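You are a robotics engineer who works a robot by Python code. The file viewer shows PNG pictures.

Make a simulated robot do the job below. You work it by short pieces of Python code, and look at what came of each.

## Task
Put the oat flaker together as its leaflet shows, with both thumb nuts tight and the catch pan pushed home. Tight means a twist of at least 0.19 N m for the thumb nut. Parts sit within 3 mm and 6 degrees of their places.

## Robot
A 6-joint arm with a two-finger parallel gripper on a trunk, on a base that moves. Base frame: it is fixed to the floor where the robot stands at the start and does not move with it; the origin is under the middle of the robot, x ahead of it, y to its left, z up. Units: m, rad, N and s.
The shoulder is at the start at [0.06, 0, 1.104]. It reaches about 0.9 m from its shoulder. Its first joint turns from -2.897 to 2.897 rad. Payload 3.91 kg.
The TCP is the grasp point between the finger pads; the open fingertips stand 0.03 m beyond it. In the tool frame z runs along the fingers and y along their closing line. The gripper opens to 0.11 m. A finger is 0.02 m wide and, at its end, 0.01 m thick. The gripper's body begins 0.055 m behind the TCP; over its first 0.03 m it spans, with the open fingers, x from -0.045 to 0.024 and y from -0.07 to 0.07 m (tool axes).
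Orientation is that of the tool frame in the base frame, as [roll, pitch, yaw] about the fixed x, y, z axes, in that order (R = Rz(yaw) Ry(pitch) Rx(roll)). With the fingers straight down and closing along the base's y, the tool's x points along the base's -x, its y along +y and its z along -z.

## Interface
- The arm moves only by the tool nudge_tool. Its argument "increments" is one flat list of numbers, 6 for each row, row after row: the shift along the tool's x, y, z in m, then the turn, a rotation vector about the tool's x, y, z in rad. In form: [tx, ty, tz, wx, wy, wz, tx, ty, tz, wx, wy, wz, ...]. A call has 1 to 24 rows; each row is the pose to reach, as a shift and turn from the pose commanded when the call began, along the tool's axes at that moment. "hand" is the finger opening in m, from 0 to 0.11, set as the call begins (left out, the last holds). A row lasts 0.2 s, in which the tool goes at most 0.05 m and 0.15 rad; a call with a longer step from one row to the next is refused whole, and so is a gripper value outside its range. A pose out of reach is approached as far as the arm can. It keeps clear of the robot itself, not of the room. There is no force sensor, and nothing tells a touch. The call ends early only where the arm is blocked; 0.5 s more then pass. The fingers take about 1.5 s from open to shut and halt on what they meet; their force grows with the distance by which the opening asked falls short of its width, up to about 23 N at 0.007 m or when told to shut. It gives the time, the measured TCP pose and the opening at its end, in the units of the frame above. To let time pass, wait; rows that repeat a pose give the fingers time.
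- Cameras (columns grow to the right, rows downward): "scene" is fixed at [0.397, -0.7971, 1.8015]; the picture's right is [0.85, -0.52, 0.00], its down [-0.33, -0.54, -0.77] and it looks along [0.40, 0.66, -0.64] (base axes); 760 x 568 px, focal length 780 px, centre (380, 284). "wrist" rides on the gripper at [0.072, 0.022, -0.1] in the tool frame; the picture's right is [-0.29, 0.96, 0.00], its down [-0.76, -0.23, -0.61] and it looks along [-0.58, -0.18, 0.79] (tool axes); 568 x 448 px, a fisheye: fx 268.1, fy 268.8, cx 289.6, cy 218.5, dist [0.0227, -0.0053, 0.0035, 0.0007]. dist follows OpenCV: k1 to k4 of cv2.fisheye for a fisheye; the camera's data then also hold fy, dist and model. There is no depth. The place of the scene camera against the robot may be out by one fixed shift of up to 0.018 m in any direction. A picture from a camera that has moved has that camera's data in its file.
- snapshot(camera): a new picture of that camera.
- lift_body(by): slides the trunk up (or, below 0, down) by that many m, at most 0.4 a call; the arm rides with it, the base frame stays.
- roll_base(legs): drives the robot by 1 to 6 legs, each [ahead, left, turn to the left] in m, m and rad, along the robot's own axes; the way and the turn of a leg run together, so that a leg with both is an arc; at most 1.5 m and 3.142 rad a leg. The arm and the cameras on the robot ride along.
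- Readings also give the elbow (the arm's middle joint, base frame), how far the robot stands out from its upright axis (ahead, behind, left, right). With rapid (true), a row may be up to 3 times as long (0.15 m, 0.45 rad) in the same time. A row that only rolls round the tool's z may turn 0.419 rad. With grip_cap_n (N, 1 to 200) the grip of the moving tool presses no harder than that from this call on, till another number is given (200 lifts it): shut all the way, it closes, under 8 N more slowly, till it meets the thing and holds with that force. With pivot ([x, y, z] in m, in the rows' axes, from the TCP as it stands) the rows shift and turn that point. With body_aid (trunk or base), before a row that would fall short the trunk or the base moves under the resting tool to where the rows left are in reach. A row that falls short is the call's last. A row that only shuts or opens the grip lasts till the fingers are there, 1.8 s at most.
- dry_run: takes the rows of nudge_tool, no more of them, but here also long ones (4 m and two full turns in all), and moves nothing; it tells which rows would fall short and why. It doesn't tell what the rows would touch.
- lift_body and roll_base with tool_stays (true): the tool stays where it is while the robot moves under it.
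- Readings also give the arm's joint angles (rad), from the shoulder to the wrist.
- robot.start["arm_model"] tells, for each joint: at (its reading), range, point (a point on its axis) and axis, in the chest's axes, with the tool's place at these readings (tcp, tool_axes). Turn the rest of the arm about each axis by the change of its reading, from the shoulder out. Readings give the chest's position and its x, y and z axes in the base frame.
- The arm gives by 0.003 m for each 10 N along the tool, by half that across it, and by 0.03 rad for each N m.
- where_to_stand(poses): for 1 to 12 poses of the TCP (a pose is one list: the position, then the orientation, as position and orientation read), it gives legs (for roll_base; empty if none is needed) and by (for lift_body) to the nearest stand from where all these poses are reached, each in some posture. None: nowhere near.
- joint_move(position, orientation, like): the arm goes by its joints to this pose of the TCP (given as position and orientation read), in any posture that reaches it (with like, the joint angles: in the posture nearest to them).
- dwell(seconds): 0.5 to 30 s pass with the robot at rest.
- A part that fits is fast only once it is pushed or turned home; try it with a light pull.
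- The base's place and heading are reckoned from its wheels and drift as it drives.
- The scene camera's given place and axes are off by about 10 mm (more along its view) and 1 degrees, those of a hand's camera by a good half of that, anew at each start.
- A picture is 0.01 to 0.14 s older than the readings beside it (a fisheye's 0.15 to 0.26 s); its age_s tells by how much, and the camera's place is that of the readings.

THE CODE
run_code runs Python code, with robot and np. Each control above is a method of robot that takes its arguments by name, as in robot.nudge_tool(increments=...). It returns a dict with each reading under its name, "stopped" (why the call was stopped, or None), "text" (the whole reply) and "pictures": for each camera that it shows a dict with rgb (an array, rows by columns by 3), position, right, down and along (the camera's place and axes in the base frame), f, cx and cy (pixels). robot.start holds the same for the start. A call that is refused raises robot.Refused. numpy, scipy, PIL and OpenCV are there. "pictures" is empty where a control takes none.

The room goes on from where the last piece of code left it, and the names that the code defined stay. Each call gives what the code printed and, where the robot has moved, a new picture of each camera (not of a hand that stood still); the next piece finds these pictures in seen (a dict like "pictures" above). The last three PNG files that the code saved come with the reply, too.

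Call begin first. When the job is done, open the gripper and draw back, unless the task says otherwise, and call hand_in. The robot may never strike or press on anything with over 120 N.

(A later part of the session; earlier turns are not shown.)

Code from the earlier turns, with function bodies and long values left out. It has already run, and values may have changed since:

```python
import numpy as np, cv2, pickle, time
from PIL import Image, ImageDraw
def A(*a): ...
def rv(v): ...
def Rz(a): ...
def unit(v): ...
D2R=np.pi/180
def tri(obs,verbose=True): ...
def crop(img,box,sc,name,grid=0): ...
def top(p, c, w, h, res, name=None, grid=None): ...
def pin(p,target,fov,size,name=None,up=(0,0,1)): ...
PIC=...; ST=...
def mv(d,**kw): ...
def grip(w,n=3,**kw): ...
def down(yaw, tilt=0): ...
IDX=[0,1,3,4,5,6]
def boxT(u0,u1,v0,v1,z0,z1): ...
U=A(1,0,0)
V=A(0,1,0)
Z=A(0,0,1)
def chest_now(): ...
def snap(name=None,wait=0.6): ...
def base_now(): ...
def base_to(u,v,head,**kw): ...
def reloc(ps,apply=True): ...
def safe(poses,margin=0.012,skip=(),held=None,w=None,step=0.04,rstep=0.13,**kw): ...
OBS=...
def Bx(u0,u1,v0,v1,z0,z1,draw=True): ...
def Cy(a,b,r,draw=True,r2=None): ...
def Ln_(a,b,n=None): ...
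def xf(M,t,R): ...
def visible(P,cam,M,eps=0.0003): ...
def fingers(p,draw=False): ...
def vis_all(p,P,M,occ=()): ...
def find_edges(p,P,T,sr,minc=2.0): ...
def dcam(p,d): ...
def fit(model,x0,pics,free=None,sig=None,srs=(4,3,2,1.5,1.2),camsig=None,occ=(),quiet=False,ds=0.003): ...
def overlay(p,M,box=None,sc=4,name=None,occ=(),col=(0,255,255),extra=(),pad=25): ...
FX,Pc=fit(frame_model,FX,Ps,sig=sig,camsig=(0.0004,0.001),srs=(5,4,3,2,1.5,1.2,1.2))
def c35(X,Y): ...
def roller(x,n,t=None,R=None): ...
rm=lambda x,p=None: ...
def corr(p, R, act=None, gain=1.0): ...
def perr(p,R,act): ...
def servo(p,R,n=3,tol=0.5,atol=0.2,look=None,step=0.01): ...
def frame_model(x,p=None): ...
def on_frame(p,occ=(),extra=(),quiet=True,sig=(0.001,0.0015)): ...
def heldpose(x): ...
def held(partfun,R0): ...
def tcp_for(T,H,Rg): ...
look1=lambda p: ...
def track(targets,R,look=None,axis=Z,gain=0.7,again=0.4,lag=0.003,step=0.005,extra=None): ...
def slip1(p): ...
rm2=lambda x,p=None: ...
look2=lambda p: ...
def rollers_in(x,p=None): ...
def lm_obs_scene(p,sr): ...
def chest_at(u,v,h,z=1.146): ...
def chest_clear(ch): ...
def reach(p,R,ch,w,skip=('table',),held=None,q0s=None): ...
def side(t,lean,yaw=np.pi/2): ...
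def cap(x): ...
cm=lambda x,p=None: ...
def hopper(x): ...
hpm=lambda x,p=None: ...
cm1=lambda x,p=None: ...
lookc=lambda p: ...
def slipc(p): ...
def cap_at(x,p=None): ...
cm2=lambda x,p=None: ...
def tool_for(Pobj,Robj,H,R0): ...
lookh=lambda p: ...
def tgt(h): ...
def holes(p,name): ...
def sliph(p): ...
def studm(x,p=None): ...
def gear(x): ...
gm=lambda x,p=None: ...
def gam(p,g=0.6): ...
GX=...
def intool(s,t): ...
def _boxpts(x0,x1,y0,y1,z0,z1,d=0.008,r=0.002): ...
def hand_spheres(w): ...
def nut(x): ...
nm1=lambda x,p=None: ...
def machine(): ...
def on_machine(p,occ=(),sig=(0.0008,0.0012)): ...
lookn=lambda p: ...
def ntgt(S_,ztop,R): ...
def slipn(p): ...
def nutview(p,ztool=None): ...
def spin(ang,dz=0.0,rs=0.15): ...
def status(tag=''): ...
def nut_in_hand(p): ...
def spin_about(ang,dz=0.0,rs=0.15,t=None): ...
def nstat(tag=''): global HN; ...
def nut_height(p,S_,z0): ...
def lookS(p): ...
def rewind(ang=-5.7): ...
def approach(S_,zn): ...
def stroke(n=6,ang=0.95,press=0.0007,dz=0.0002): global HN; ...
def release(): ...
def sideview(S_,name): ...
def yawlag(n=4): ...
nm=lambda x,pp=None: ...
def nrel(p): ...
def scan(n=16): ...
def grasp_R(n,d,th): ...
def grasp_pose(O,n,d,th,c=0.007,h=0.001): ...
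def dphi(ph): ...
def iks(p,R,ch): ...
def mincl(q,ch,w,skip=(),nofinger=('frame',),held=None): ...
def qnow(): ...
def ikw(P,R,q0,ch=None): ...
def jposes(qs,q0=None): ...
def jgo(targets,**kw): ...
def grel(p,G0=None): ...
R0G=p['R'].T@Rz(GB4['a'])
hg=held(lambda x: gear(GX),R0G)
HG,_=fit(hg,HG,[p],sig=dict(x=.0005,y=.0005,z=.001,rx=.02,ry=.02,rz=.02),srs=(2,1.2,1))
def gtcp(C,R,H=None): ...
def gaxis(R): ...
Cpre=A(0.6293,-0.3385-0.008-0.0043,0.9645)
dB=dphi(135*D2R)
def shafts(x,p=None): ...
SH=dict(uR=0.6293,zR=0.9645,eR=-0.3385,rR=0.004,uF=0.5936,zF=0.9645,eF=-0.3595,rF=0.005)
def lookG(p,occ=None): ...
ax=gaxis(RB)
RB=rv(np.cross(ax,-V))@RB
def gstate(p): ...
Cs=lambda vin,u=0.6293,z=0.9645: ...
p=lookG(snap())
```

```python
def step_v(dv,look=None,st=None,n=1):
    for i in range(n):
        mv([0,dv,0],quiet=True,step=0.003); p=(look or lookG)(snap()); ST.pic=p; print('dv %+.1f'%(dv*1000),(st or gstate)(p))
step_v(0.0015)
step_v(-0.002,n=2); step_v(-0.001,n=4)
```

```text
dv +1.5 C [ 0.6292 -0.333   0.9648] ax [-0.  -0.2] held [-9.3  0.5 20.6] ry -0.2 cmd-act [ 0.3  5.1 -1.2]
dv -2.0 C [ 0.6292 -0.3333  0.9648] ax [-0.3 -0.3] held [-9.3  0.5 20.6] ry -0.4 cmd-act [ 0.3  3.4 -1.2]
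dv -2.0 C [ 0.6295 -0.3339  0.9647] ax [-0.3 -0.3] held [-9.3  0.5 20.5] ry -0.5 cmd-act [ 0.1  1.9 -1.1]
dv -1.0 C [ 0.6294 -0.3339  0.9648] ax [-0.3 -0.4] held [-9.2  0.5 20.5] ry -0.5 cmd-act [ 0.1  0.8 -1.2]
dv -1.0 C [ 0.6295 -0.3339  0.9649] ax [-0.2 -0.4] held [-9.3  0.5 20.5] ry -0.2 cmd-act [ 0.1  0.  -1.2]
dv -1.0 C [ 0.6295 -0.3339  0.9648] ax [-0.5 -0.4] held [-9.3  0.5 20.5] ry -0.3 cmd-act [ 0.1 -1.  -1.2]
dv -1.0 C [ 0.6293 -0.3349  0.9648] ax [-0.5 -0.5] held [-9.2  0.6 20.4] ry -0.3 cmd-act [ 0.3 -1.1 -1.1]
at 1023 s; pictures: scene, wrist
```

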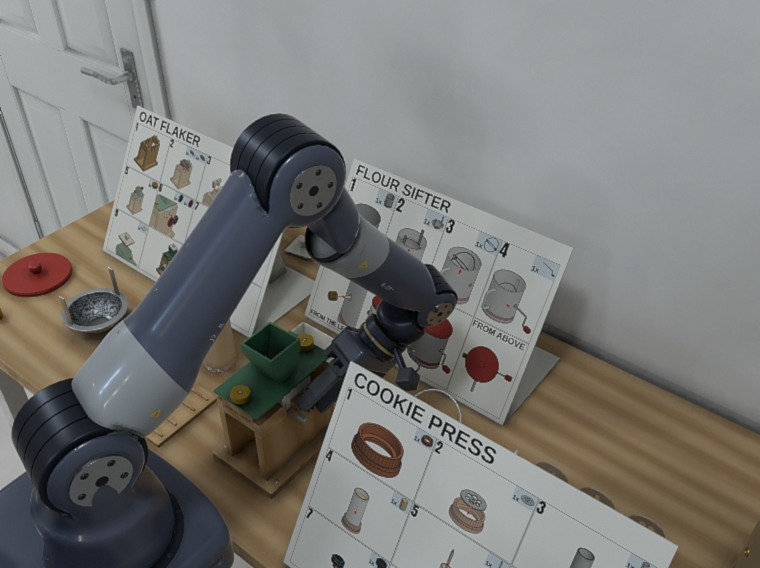

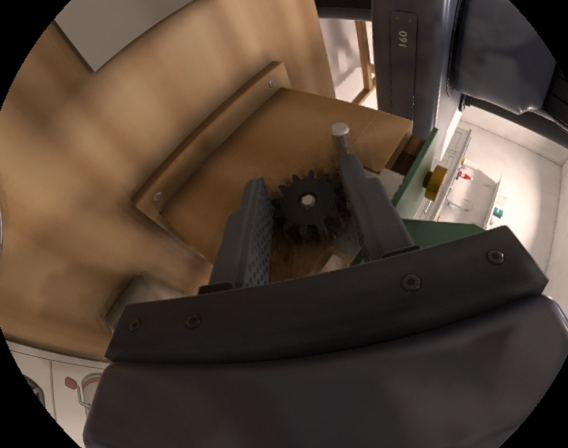

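```python
im0=np.array(Image.fromarray(ST.pic['rgb']).crop((270,160,350,240)).resize((400,400),Image.BICUBIC))
ims=[im0]
for i in range(2):
    step_v(-0.001); ims.append(np.array(Image.fromarray(ST.pic['rgb']).crop((270,160,350,240)).resize((400,400),Image.BICUBIC)))
Image.fromarray(np.hstack(ims)).save('a.png')
```

```text
dv -1.0 C [ 0.6292 -0.3348  0.9648] ax [-0.7 -0.6] held [-9.3  0.5 20.5] ry -0.5 cmd-act [ 0.4 -2.1 -1.1]
dv -1.0 C [ 0.629  -0.3348  0.965 ] ax [-0.6 -0.7] held [-9.2  0.5 20.4] ry -0.5 cmd-act [ 0.7 -3.2 -1.3]
at 1025 s; pictures: scene, wrist, a.png
```

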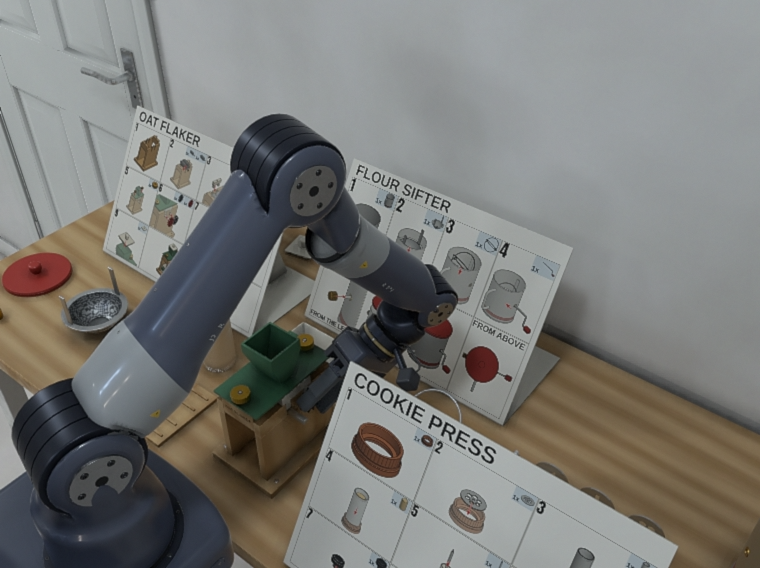

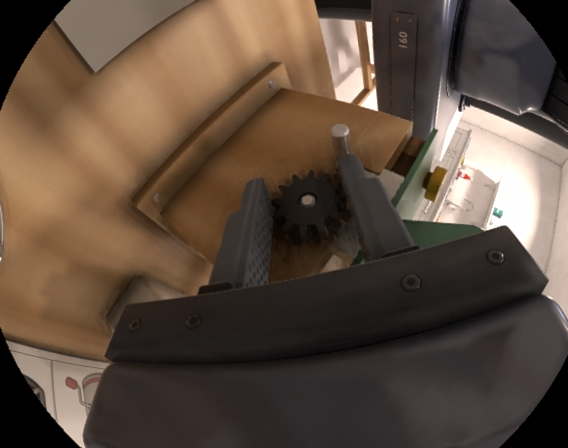

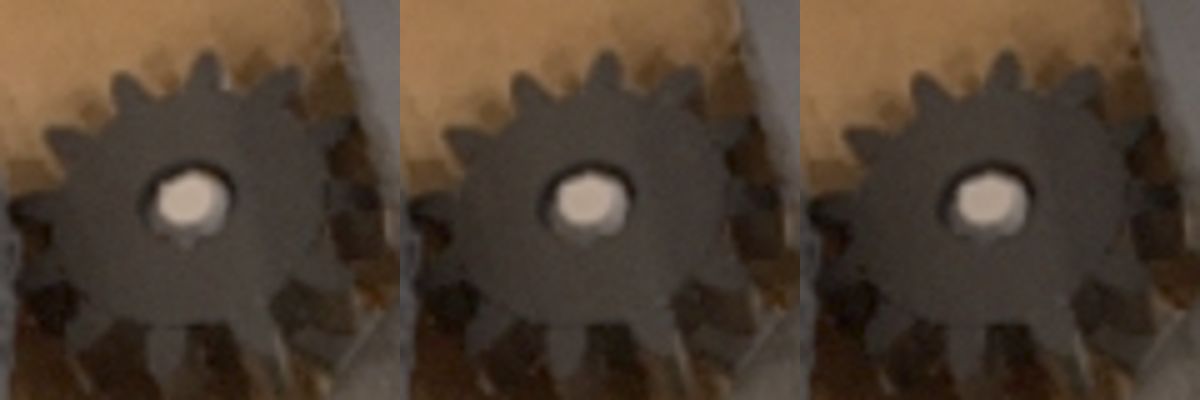

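```python
step_v(0.003); step_v(0.0025); mv([0,-0.0015,0.0005],quiet=True)
grip(0.048,n=3,quiet=True)
mv(dB*0.012-V*0.005,step=0.005,quiet=True); mv(dB*0.02-V*0.004,step=0.01,quiet=True)
p=lookG(snap('gi2'),occ=())
RGW=np.array([U,Z,-V]).T   # gear local x = u, y = z, axis = -v
gin=lambda x,pp=None: xf(gear(GX),A(x['u'],x['v'],x['z']),rv([x['rx'],0,x['rz']])@RGW@Rz(x['a']))
BK=dict(u=0.6294,v=-0.3338,z=0.9648,a=0.0,rx=0,rz=0)
BK,_=fit(gin,BK,[p],sig=dict(u=.0003,v=.002,z=.0003,a=.05),srs=(2.5,1.5,1)); overlay(p,gin(BK),name='a.png',extra=shafts(SH),pad=30)
```

```text
dv +3.0 C [ 0.6291 -0.3347  0.9648] ax [-0.5 -0.3] held [-9.2  0.5 20.5] ry -0.2 cmd-act [ 0.6 -0.2 -1.1]
dv +2.5 C [ 0.629  -0.3332  0.9647] ax [-0.3 -0.3] held [-9.3  0.5 20.7] ry -0.2 cmd-act [ 0.5  0.9 -1.2]
fit n 171 med px 0.40 u=0.6290(0.0001) v=-0.3330(0.0003) z=0.9647(0.0002) a=-0.0034(0.0043)
at 1031 s; pictures: scene, wrist, a.png
```

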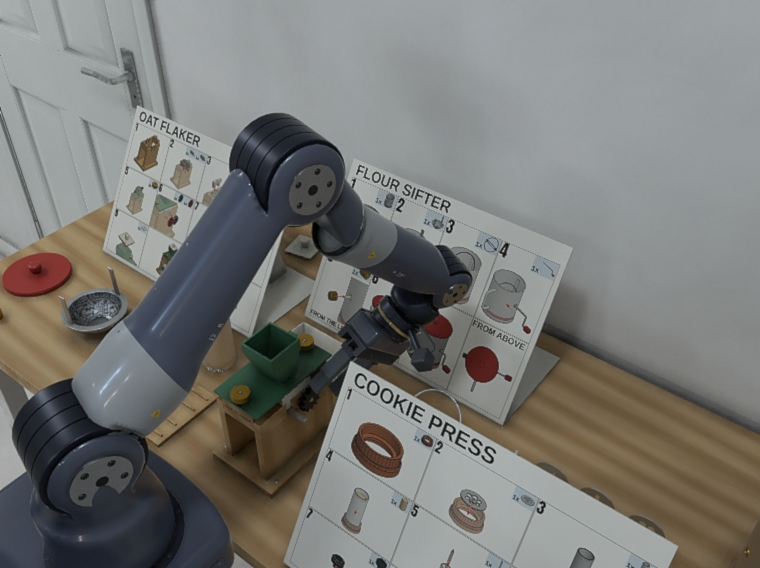

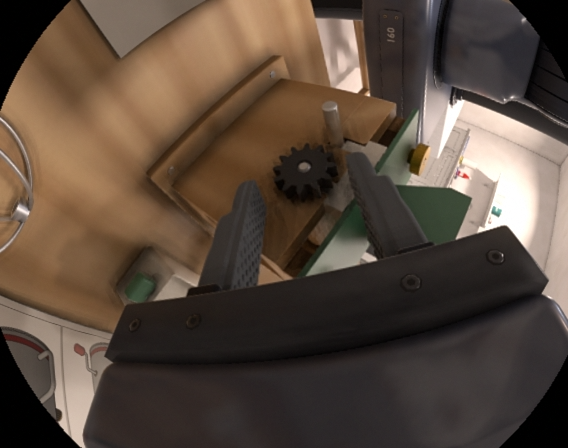

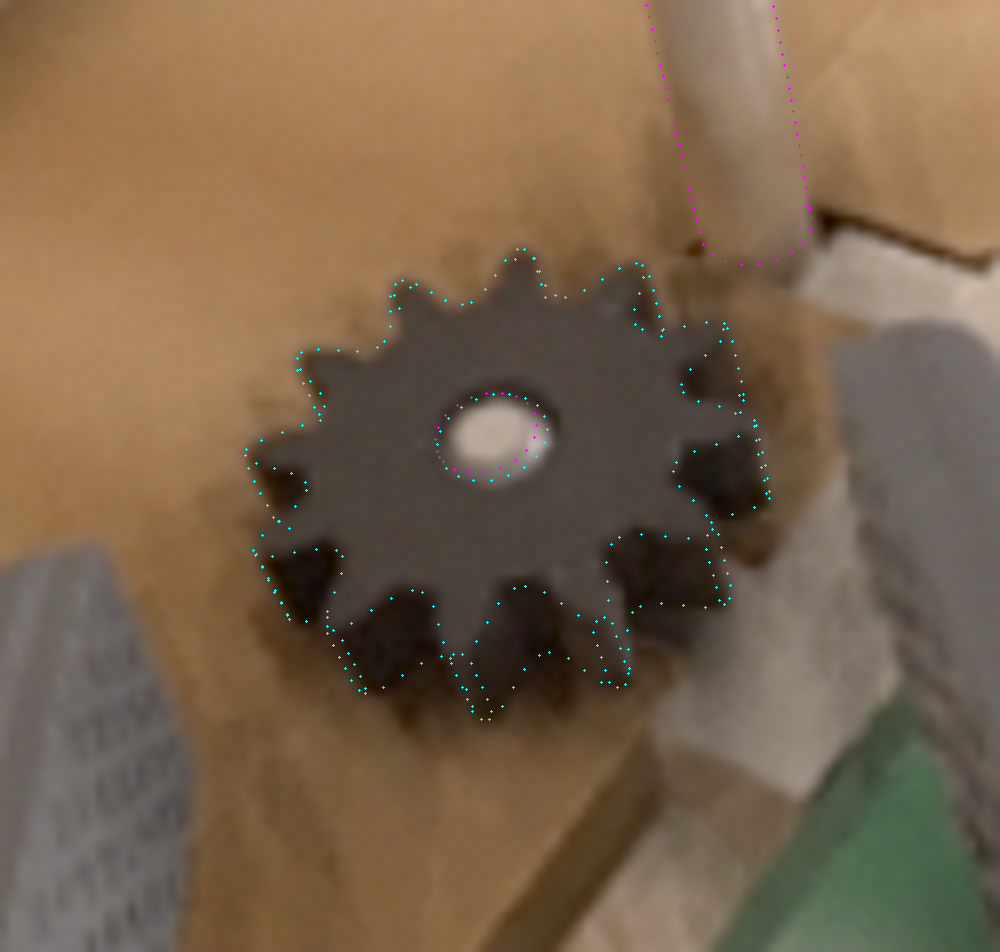

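```python
OBS['gearB']=boxT(0.609,0.65,-0.338,-0.328,0.944,0.985)
safe((gtcp(Cpre+A(0.0,-0.005,0.16),RB),RB),margin=0.005,quiet=True)
jgo([(A(0.62,-0.25,1.28),down(1.0,0.0),[0,0.1,1.5,0,1.5,-1.0])],quiet=True)
base_to(0.10,-0.304,0.0)
jgo([(A(0.30,0.0,1.33),down(np.pi/2,0.35),[-1.0,0.1,1.5,0,1.2,-0.5])],hand=0.11,quiet=True)
p=snap('room1'); pin(gam(p,0.8),(0.6,1.0,0.3),100,(1000,800),'a.png');
```

```text
ik err 0.0000 max dq 0.08 q [ 0.3   0.66  0.    1.39  0.17  1.93 -1.73] {'gearB': (15, 'finger', 0), 'frame': (15, 'finger', 0), 'funnel': (28, 'finger', 0)}
ik err 0.0000 max dq 0.12 q [-0.17  0.01  0.    1.55 -0.    1.58 -0.83] {}
base [ 0.1003 -0.2986 -0.0075] tcp [ 0.4676 -0.2482  1.2825] None t 1037.6
ik err 0.0000 max dq 0.06 q [-1.03 -0.11  0.    1.54  0.18  1.41 -0.55] {}
at 1042 s; pictures: scene, wrist, a.png
```

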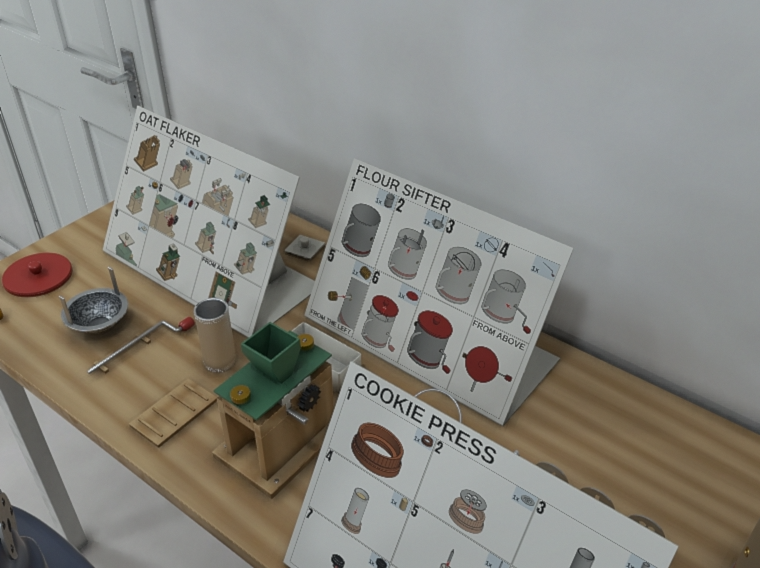

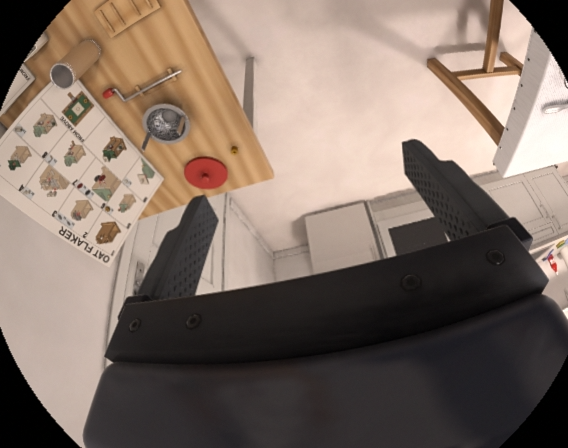

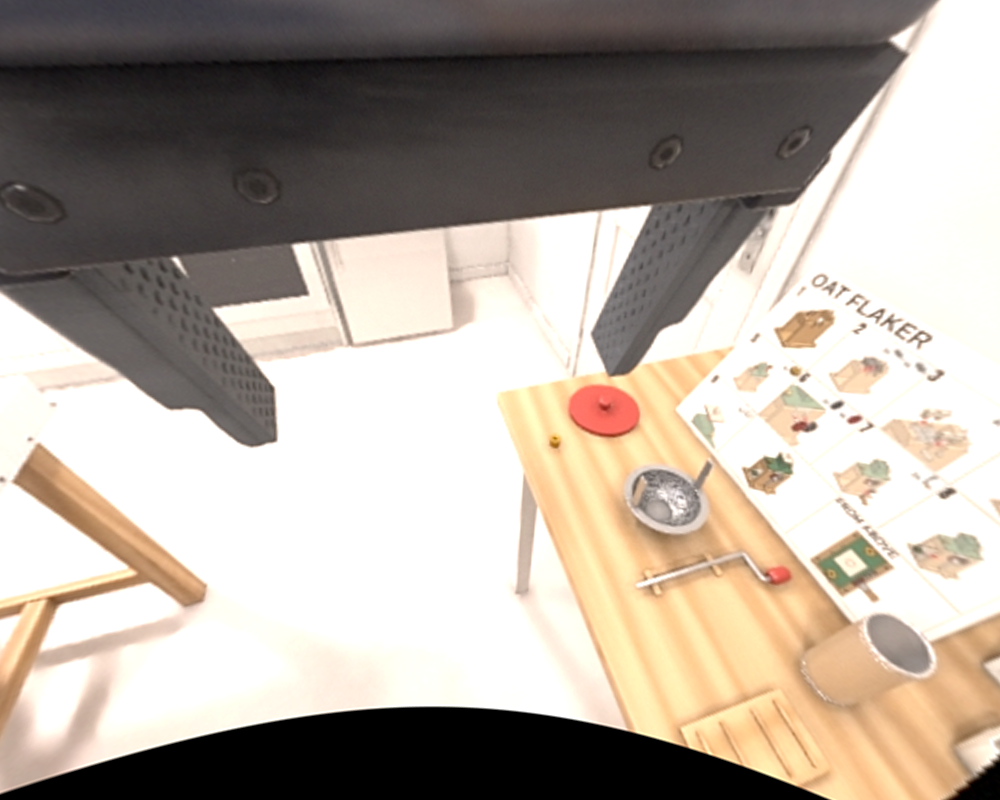

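```python
top(p,(0.3,0.9,0.0),2.6,2.2,0.0026,'a.png',0.2)
OBS['dhandle']=boxT(1.02,1.09,0.6,0.78,0.93,1.1)
OBS['oatbase']=boxT(0.737,0.935,-0.088,0.342,0.85,0.855)
for vg in (-0.003,0.257):
    a_=A(0.737+0.182,vg,0.853); b_=A(0.737+0.12,vg,1.06); ez=unit(b_-a_); ex=np.cross(V,ez)
    OBS['oatgus%d'%(vg>0.1)]=((a_+b_)/2-ex*0.012,np.array([ex,V,ez]).T,A(0.012,0.003,np.linalg.norm(b_-a_)/2))
for b in [(0.76,0.67,-np.pi/2),(0.76,0.64,-np.pi/2)]:
  ch=chest_at(*b); print(b,chest_clear(ch))
  for nm_,P in (('lid',A(1.0,0.018,0.888)),('red',A(0.995,0.175,0.882)),('crank',A(1.01,0.27,0.885))):
    for yaw in (-np.pi/2,np.pi/2,np.pi):
      for tl in (0,):
        R=down(yaw,tl)
        for q in iks(P,R,ch)[:1]:
            c=mincl(q,ch,0.06,nofinger=('table',)); print('  ',nm_,round(yaw,2),tl,'%3.0f %s'%(c[0]*1000,c[1]),np.round(q[IDX],2))
```

```text
(0.76, 0.67, -1.5707963267948966) (np.float64(0.05244998274671979), 'table')
   lid -1.57 0  22 oat/fore [-0.39  1.33  0.67 -0.    1.14  0.39]
   lid 1.57 0  22 oat/fore [-0.39  1.33  0.67 -0.    1.14 -2.76]
   lid 3.14 0 -13 wall/cam [-0.39  1.33  0.67 -0.    1.14  1.96]
   red -1.57 0  19 oatbase/finger [-0.5   1.03  1.4  -0.    0.72  0.5 ]
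   red 1.57 0  19 oatbase/finger [-0.5   1.03  1.4  -0.    0.72 -2.65]
   red 3.14 0  -8 wall/cam [-0.5   1.03  1.4  -0.    0.72  2.07]
   crank -1.57 0  21 wall/hand [-0.63  0.92  1.67 -0.    0.55  0.63]
   crank 1.57 0  21 wall/hand [-0.63  0.92  1.67 -0.    0.55 -2.51]
   crank 3.14 0 -23 wall/cam [-0.63  0.92  1.67 -0.    0.55  2.21]
(0.76, 0.64, -1.5707963267948966) (np.float64(0.03431390245600105), 'redlid2')
   lid -1.57 0  25 oatbase/finger [-0.4   1.25  0.85 -0.    1.04  0.4 ]
   lid 1.57 0  25 oatbase/finger [-0.4   1.25  0.85 -0.    1.04 -2.74]
   lid 3.14 0 -13 wall/cam [-0.4   1.25  0.85 -0.    1.04  1.97]
   red -1.57 0  19 oatbase/finger [-0.53  0.99  1.5  -0.    0.66  0.53]
   red 1.57 0  19 oatbase/finger [-0.53  0.99  1.5  -0.    0.66 -2.62]
   red 3.14 0  -8 wall/cam [-0.53  0.99  1.5  -0.    0.66  2.1 ]
   crank -1.57 0  21 wall/hand [-0.68  0.89  1.75 -0.    0.5   0.68]
   crank 1.57 0  21 wall/hand [-0.68  0.89  1.75 -0.    0.5  -2.46]
   crank 3.14 0 -23 wall/cam [-0.68  0.89  1.75 -0.    0.5   2.25]
at 1042 s; pictures: a.png
```

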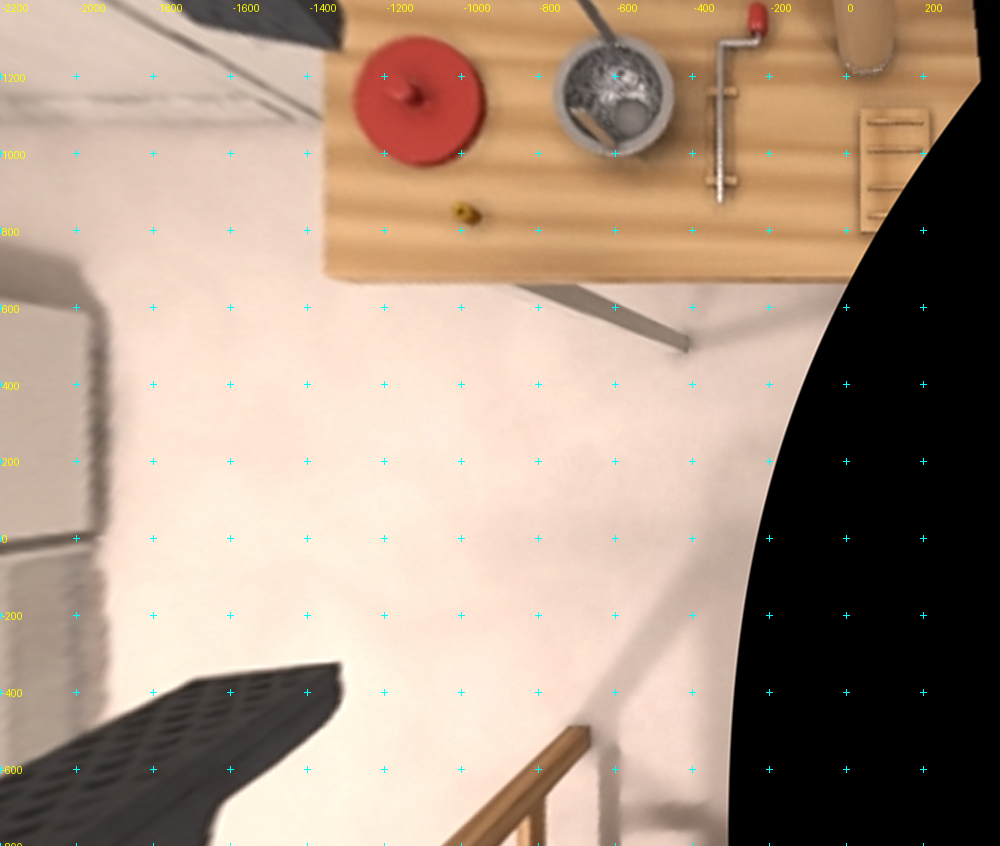

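```python
jgo([(A(0.46,-0.30,1.32),down(0,0.0),[0,0.0,1.6,0,1.5,0])],quiet=True)
print(ST.last['stands out'])
base_to(0.10,0.85,0.0)
base_to(0.10,0.85,-np.pi/2)
base_to(0.74,0.85,-np.pi/2)
p=snap('le0'); print(p['tcp'])
```

```text
ik err 0.0000 max dq 0.06 q [-0.   -0.02  0.    1.46  0.    1.7   0.  ] {}
[0.405, 0.296, 0.296, 0.296]
base [0.0853 0.8491 0.0025] tcp [0.4445 0.8525 1.3197] None t 1051.7
base [ 0.1023  0.8479 -1.5425] tcp [0.1089 0.4898 1.3194] None t 1056.4
base [ 0.7296  0.8459 -1.5795] tcp [0.7263 0.4889 1.3203] None t 1060.3
[0.7272 0.4891 1.3197]
at 1061 s; pictures: scene, wrist
```

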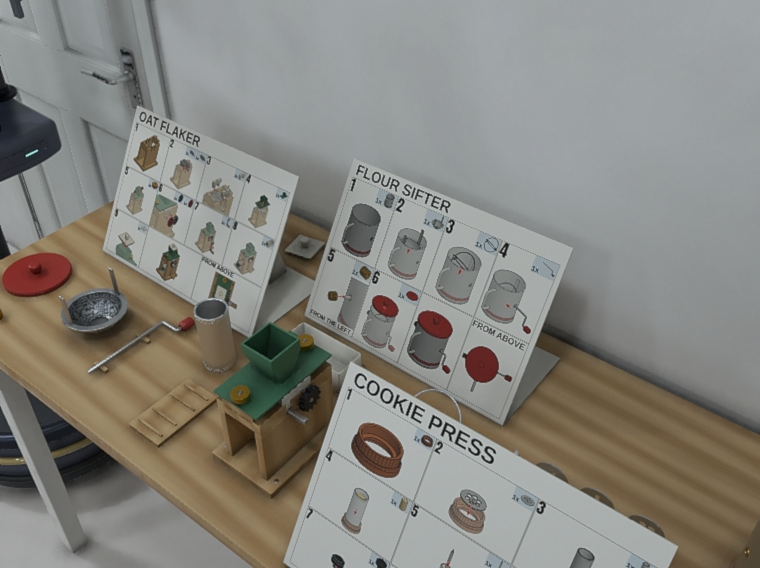

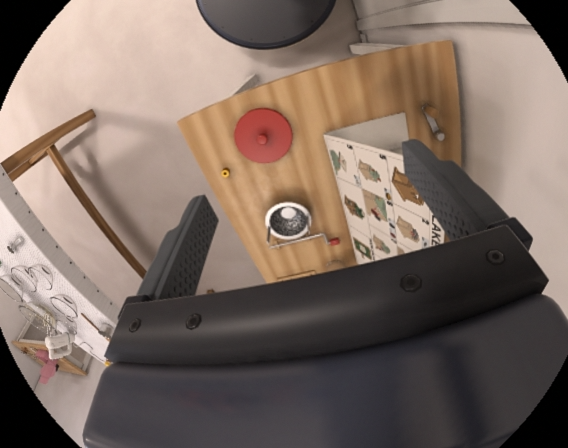

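```python
safe((A(0.66,0.22,1.29),down(-0.6,0.1)),quiet=True)
p=snap('le1'); reloc([p]); print(base_now())
p=snap('le1'); reloc([p],apply=False); top(p,(0.76,0.2,0.851),0.8,0.8,0.0008,'a.png',0.05);
```

```text
ik err 0.0000 max dq 0.20 q [ 0.14  0.77  0.    0.51  0.09  1.81 -1.1 ] {}
reloc mm [-15.1723 -18.6597] deg -1.461541963984543 n [75] med px 0.1278733498847089
[ 0.7289  0.8239 -1.6051]
reloc mm [-0.0457  0.0342] deg -0.015028410009649457 n [74] med px 0.12434744197707914
at 1064 s; pictures: scene, wrist, a.png
```

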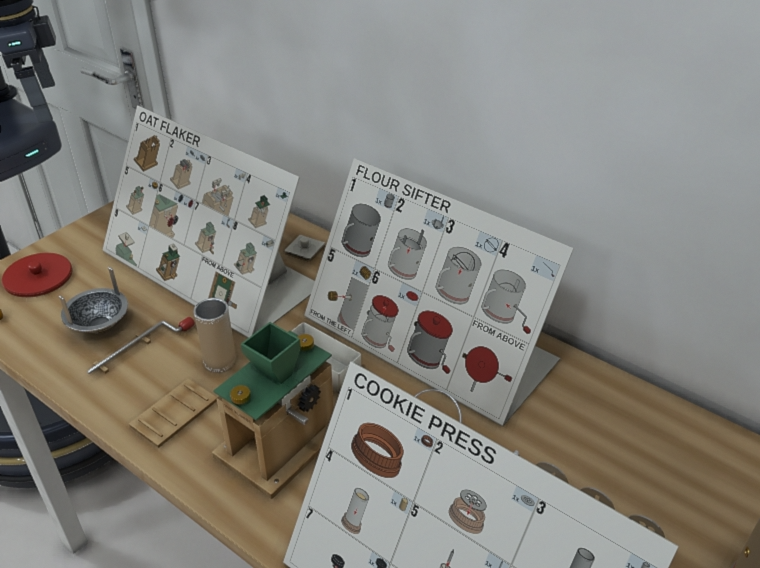

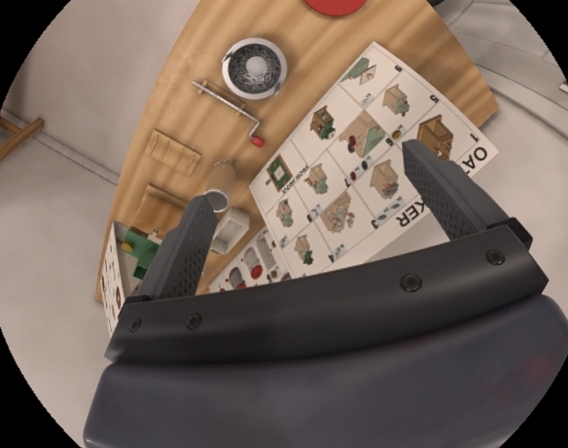

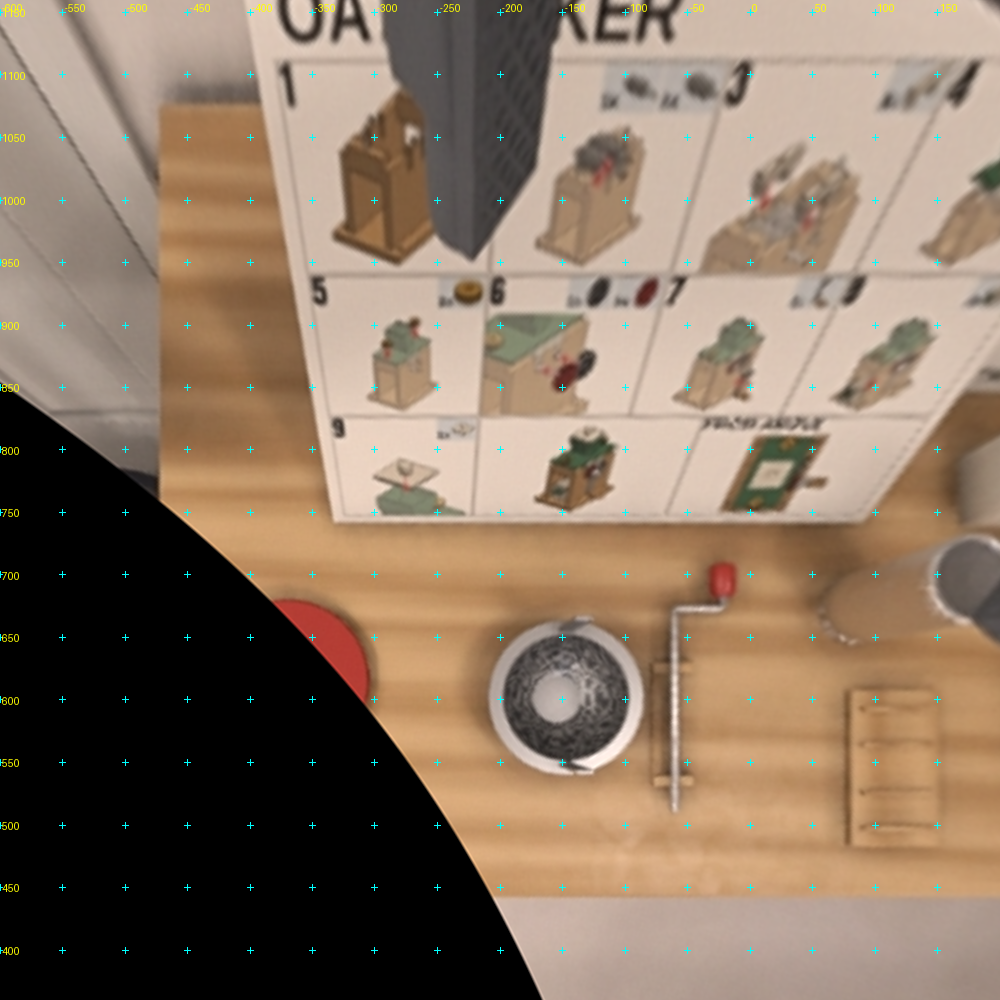

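```python
safe((A(0.70,0.40,1.30),down(-0.9,0.0)),quiet=True)
base_to(0.752,0.665,-np.pi/2)
safe((A(0.70,0.22,1.27),down(-0.6,0.1)),quiet=True)
p=snap('le2'); reloc([p]); print(base_now(),chest_clear(chest_now()))
safe([(A(0.98,0.25,1.25),down(-np.pi/2,0.0)),(A(0.99,0.17,1.16),down(-np.pi/2,0.0))],hand=0.055)
p=snap('le3'); top(gam(p,0.8),(0.99,0.2,0.851),0.5,0.22,0.00045,'a.png',0.02);
```

```text
ik err 0.0000 max dq 0.16 q [ 0.04  0.16  0.    1.34  0.    1.64 -0.74] {}
base [ 0.7487  0.6665 -1.5691] tcp [0.7385 0.2394 1.2996] None t 1068.0
ik err 0.0000 max dq 0.14 q [ 0.18  0.21  0.    1.37  0.09  1.52 -1.16] {}
reloc mm [-0.7895 -0.8506] deg -0.03928575084199648 n [75] med px 0.0972268027692138
[ 0.7481  0.6656 -1.5697] (np.float64(0.05205701204543481), 'table')
ik err 0.0000 max dq 0.22 q [-0.5   0.59  0.    1.2  -0.    1.35  0.5 ] {}
 t 1073.0 p [0.9903 0.1706 1.1611] err mm [0.3 0.6 1.1] deg [-0. -0. -0.] w 0.0552 q [-0.5   0.58  0.    1.2   0.    1.36  0.5 ]
at 1074 s; pictures: scene, wrist, a.png
```

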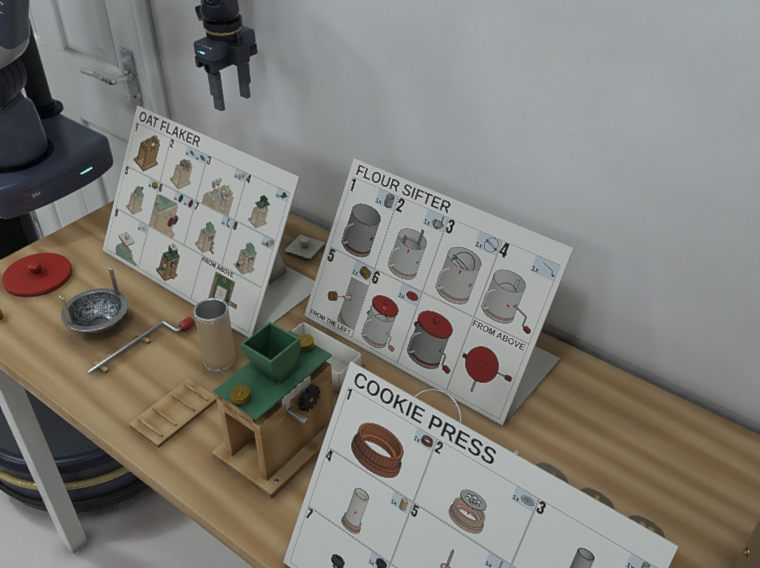

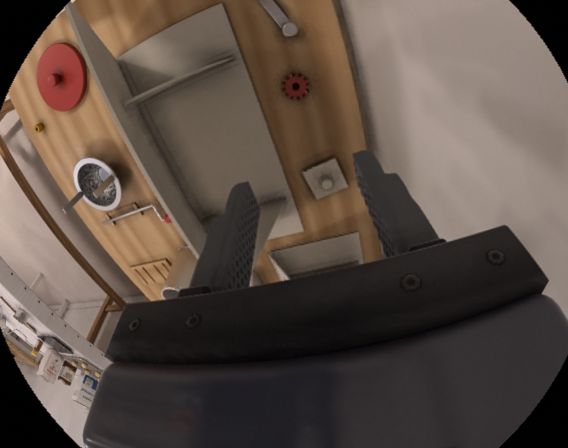

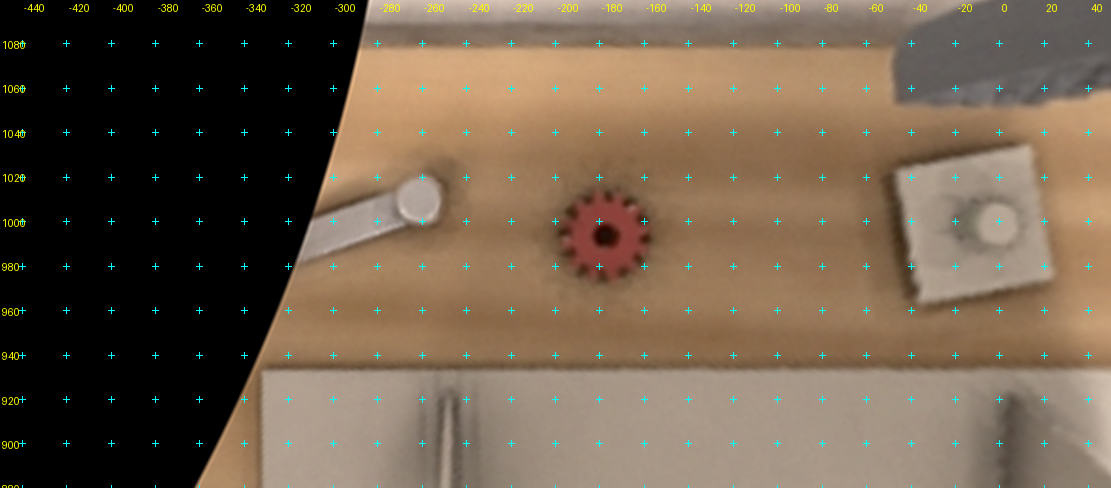

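```python
OBS['crank']=boxT(0.97,1.025,0.245,0.345,0.85,0.91); OBS['lid']=boxT(0.963,1.035,-0.02,0.055,0.85,0.885); OBS['gearR']=boxT(0.973,1.014,0.157,0.198,0.85,0.86)
R=down(-np.pi/2)
safe((A(0.995,0.30,1.0),R),quiet=True); pa=snap('cr1')
safe((A(0.995,0.36,0.98),down(-np.pi/2,0.35)),quiet=True); pb=snap('cr2')
crop(gam(pa,0.8),(200,0,420,200),5,'a.png',20); crop(gam(pb,0.8),(200,0,420,240),4.5,'b.png',20)
```

```text
ik err 0.0000 max dq 0.11 q [-0.67  0.59  0.    1.78  0.    0.78  0.67] {}
ik err 0.0000 max dq 0.45 q [-0.94  0.52  0.    2.09 -0.74  0.42  1.61] {}
at 1078 s; pictures: scene, wrist, a.png, b.png
```

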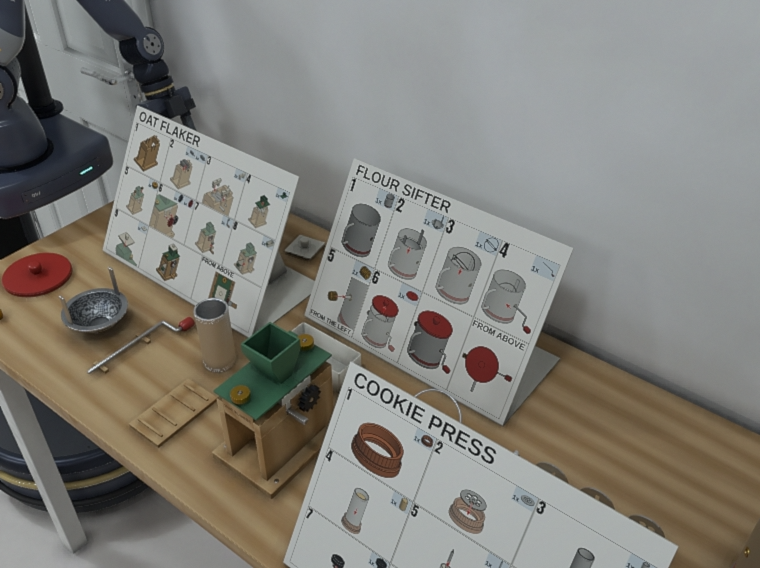

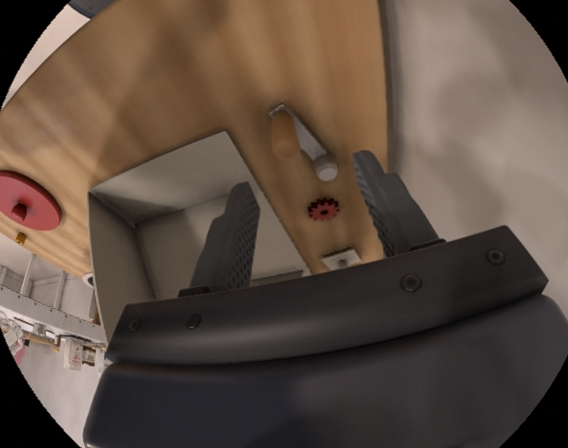

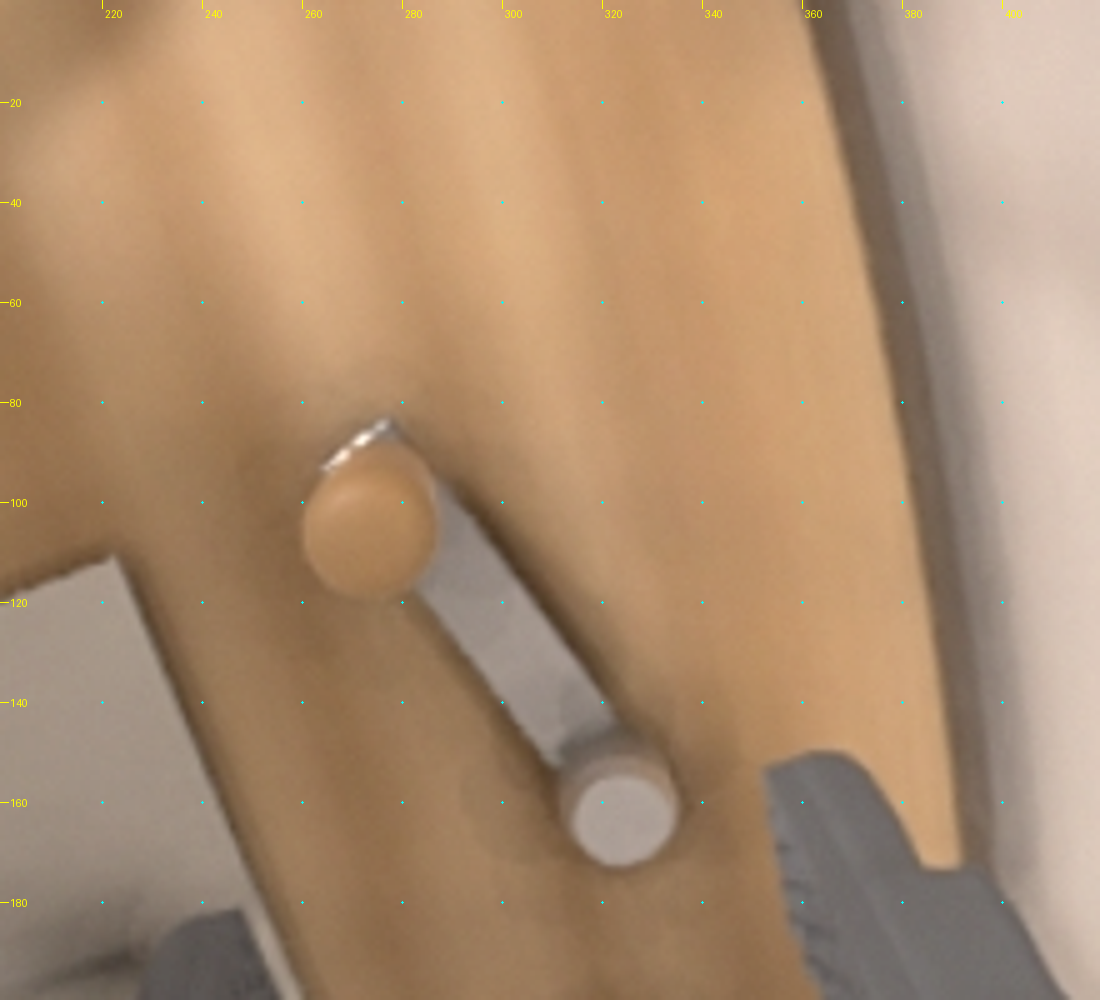

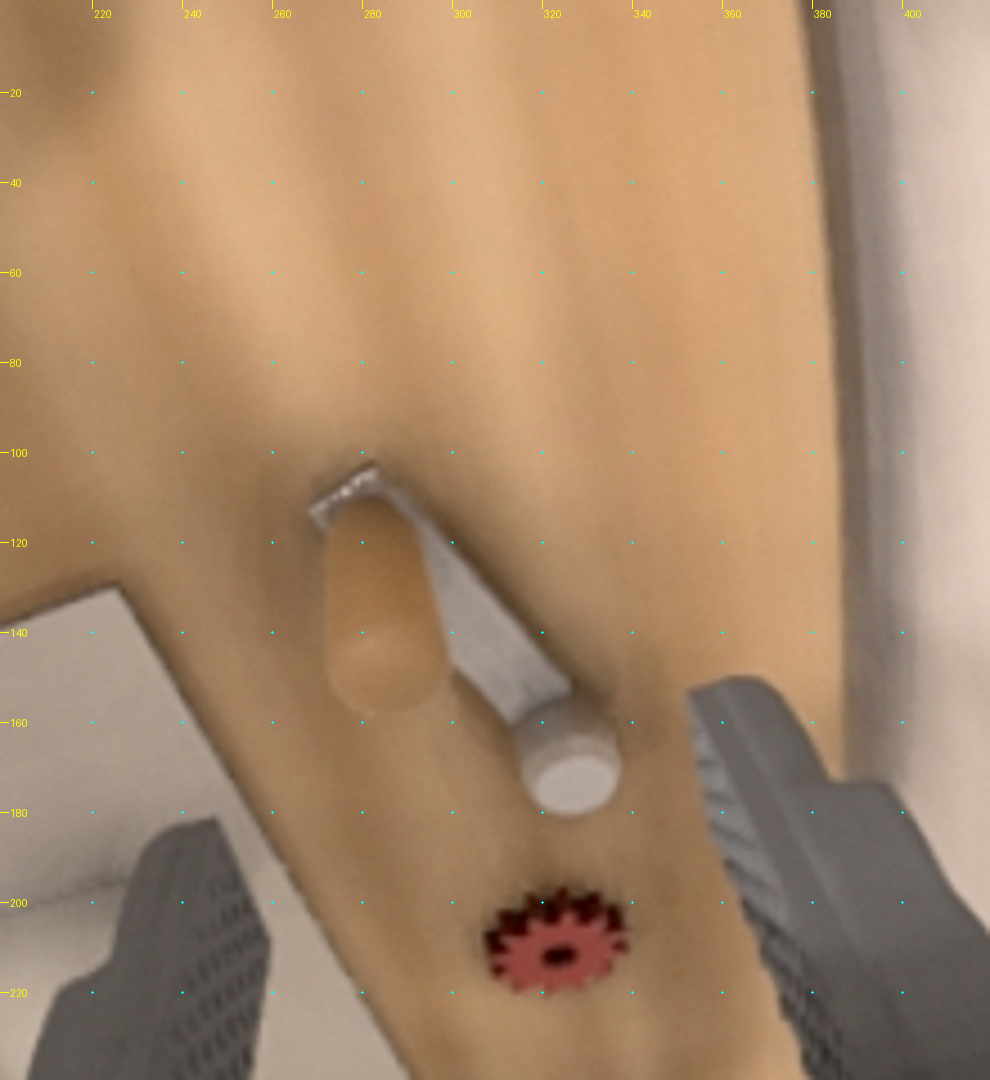

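```python
h=tri([(pa,(324.5,163.5)),(pb,(327.5,174)),(PIC['le3'],(289.5,30))]); g=tri([(pa,(273,105)),(pb,(285,149))])
def crank(x):
    return [Cy((0,0,0),(0,0,x['hh']),x['hr'],'side'),Cy((0,0,x['hh']-0.001),(0,0,x['hh']),x['hr']-0.0008,'top'),Bx(0,x['La'],-x['aw'],x['aw'],x['a0'],x['a1']),Cy((x['L'],0,x['a1']+0.002),(x['L'],0,x['gh']-0.003),x['gr'],'side')]
CX=dict(hh=0.022,hr=0.011,La=0.078,aw=0.008,a0=0.0,a1=0.006,L=0.07,gh=0.052,gr=0.011,u=h[0],v=h[1],z0=0.851,a=np.arctan2(g[1]-h[1],g[0]-h[0]))
cm=lambda x,p=None: xf(crank(x),A(x['u'],x['v'],x['z0']),Rz(x['a']))
pics=[gam(q,0.8) for q in (pa,pb,PIC['le3'])]
CX,pc=fit(cm,CX,pics,sig=dict(u=.003,v=.003,a=.05,hh=.003,hr=.001,La=.005,aw=.001,a1=.002,L=.005,gr=.001),camsig=(0.0005,0.001),ds=0.002)
overlay(pc[0],cm(CX),name='a.png'); overlay(pc[1],cm(CX),name='b.png')
GR=dict(GX); GR.update(u=0.9935,v=0.1785,z0=0.851,br=0.0053)
best=None
for a0 in (0,0.13,0.26,0.39):
    GR['a']=a0; x,_=fit(gm,GR,pics,sig=dict(u=.003,v=.003,a=.1,br=.001),srs=(2.5,2,1.5,1.2,1))
GR=x; overlay(pics[0],gm(GR),name='c.png')
```

```text
tri [1.0097 0.2595 0.8693] [[-0.5, 0.7], [0.6, -0.5], [-0.1, -0.2]]
tri [0.9847 0.3323 0.9003] [[-1.2, 0.3], [1.2, -0.4]]
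fit n 387 med px 0.21 u=1.0098(0.0003) v=0.2601(0.0004) a=1.9149(0.0028) hh=0.0190(0.0005) hr=0.0105(0.0001) La=0.0777(0.0004) aw=0.0082(0.0001) a1=0.0006(0.0005) L=0.0690(0.0004) gr=0.0117(0.0001)
  cams mm/deg [[-0.46, 0.12, 0.15, 0.0, 0.02, -0.0], [0.68, -0.03, -0.33, 0.01, -0.03, 0.02], [-0.23, -0.1, 0.04, -0.01, 0.02, 0.0]]
fit n 515 med px 0.57 u=0.9935(0.0001) v=0.1789(0.0001) a=-0.0365(0.0055) br=0.0052(0.0002)
fit n 549 med px 0.45 u=0.9936(0.0001) v=0.1794(0.0001) a=0.1736(0.0050) br=0.0049(0.0002)
fit n 549 med px 0.48 u=0.9937(0.0001) v=0.1793(0.0001) a=0.2149(0.0050) br=0.0049(0.0002)
fit n 512 med px 0.45 u=0.9938(0.0001) v=0.1788(0.0001) a=0.4257(0.0050) br=0.0053(0.0002)
at 1078 s; pictures: a.png, b.png, c.png
```

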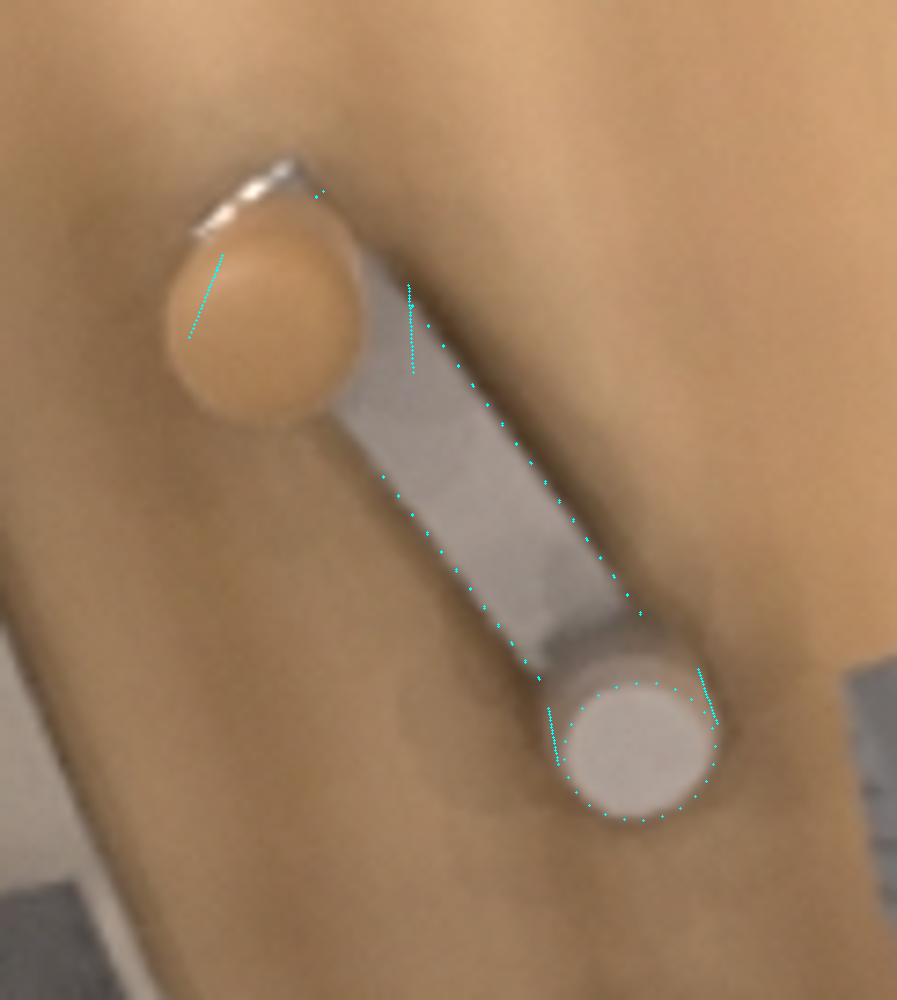

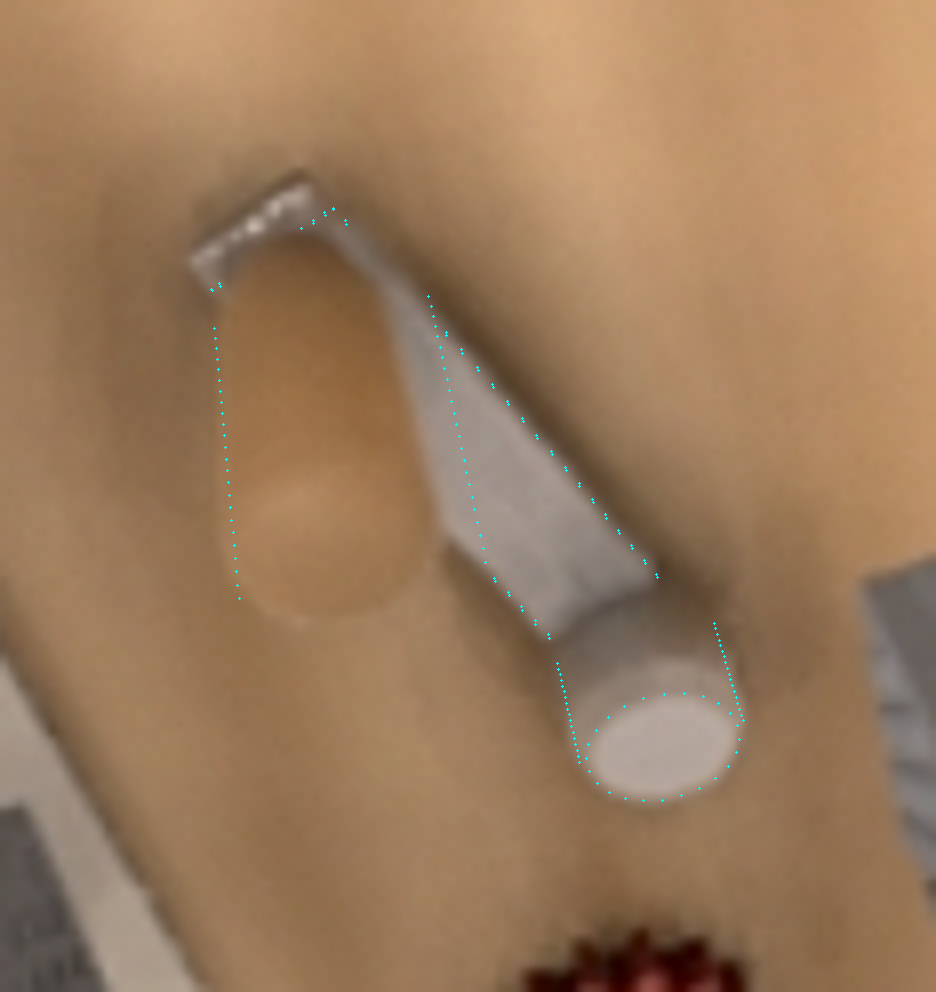

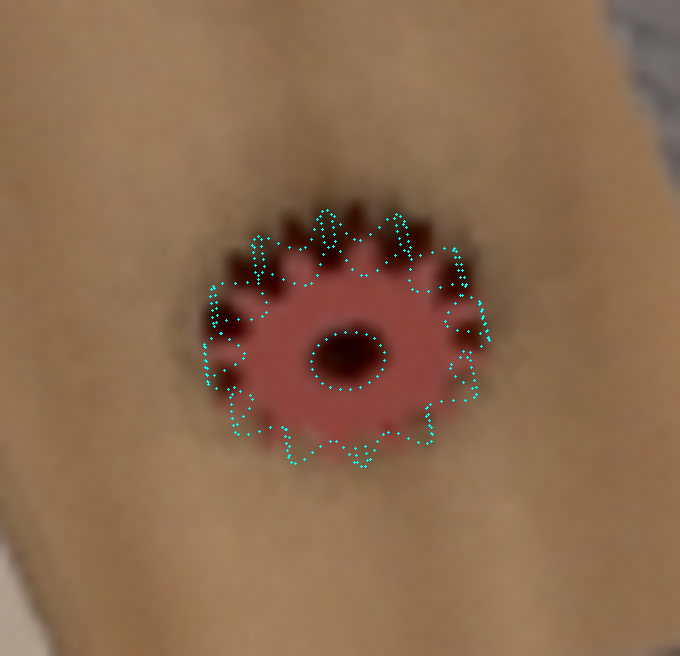

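```python
R=down(-np.pi/2)
safe([(A(0.995,0.30,1.0),R),(A(0.9935,0.179,0.98),R),(A(0.9935,0.179,0.925),R)],quiet=True,hand=0.052,margin=0.008)
p=snap('rg1')
for a0 in (0.05,0.19,0.33):
    GR['a']=a0; x,_=fit(gm,GR,[gam(p,0.8)],sig=dict(u=.003,v=.003,a=.1,br=.001),srs=(2.5,2,1.5,1.2,1))
    if a0==0.19: xb=x
GR=xb; overlay(gam(p,0.7),gm(GR),name='a.png')
```

```text
ik err 0.0000 max dq 0.30 q [-0.51  0.93  0.    1.42  0.    0.79  0.51] {}
fit n 151 med px 0.53 u=0.9938(0.0001) v=0.1788(0.0001) a=0.0485(0.0054) br=0.0058(0.0002)
fit n 184 med px 0.34 u=0.9938(0.0001) v=0.1788(0.0001) a=0.1877(0.0039) br=0.0056(0.0002)
fit n 146 med px 0.63 u=0.9938(0.0001) v=0.1785(0.0001) a=0.3419(0.0055) br=0.0056(0.0002)
at 1081 s; pictures: scene, wrist, a.png
```

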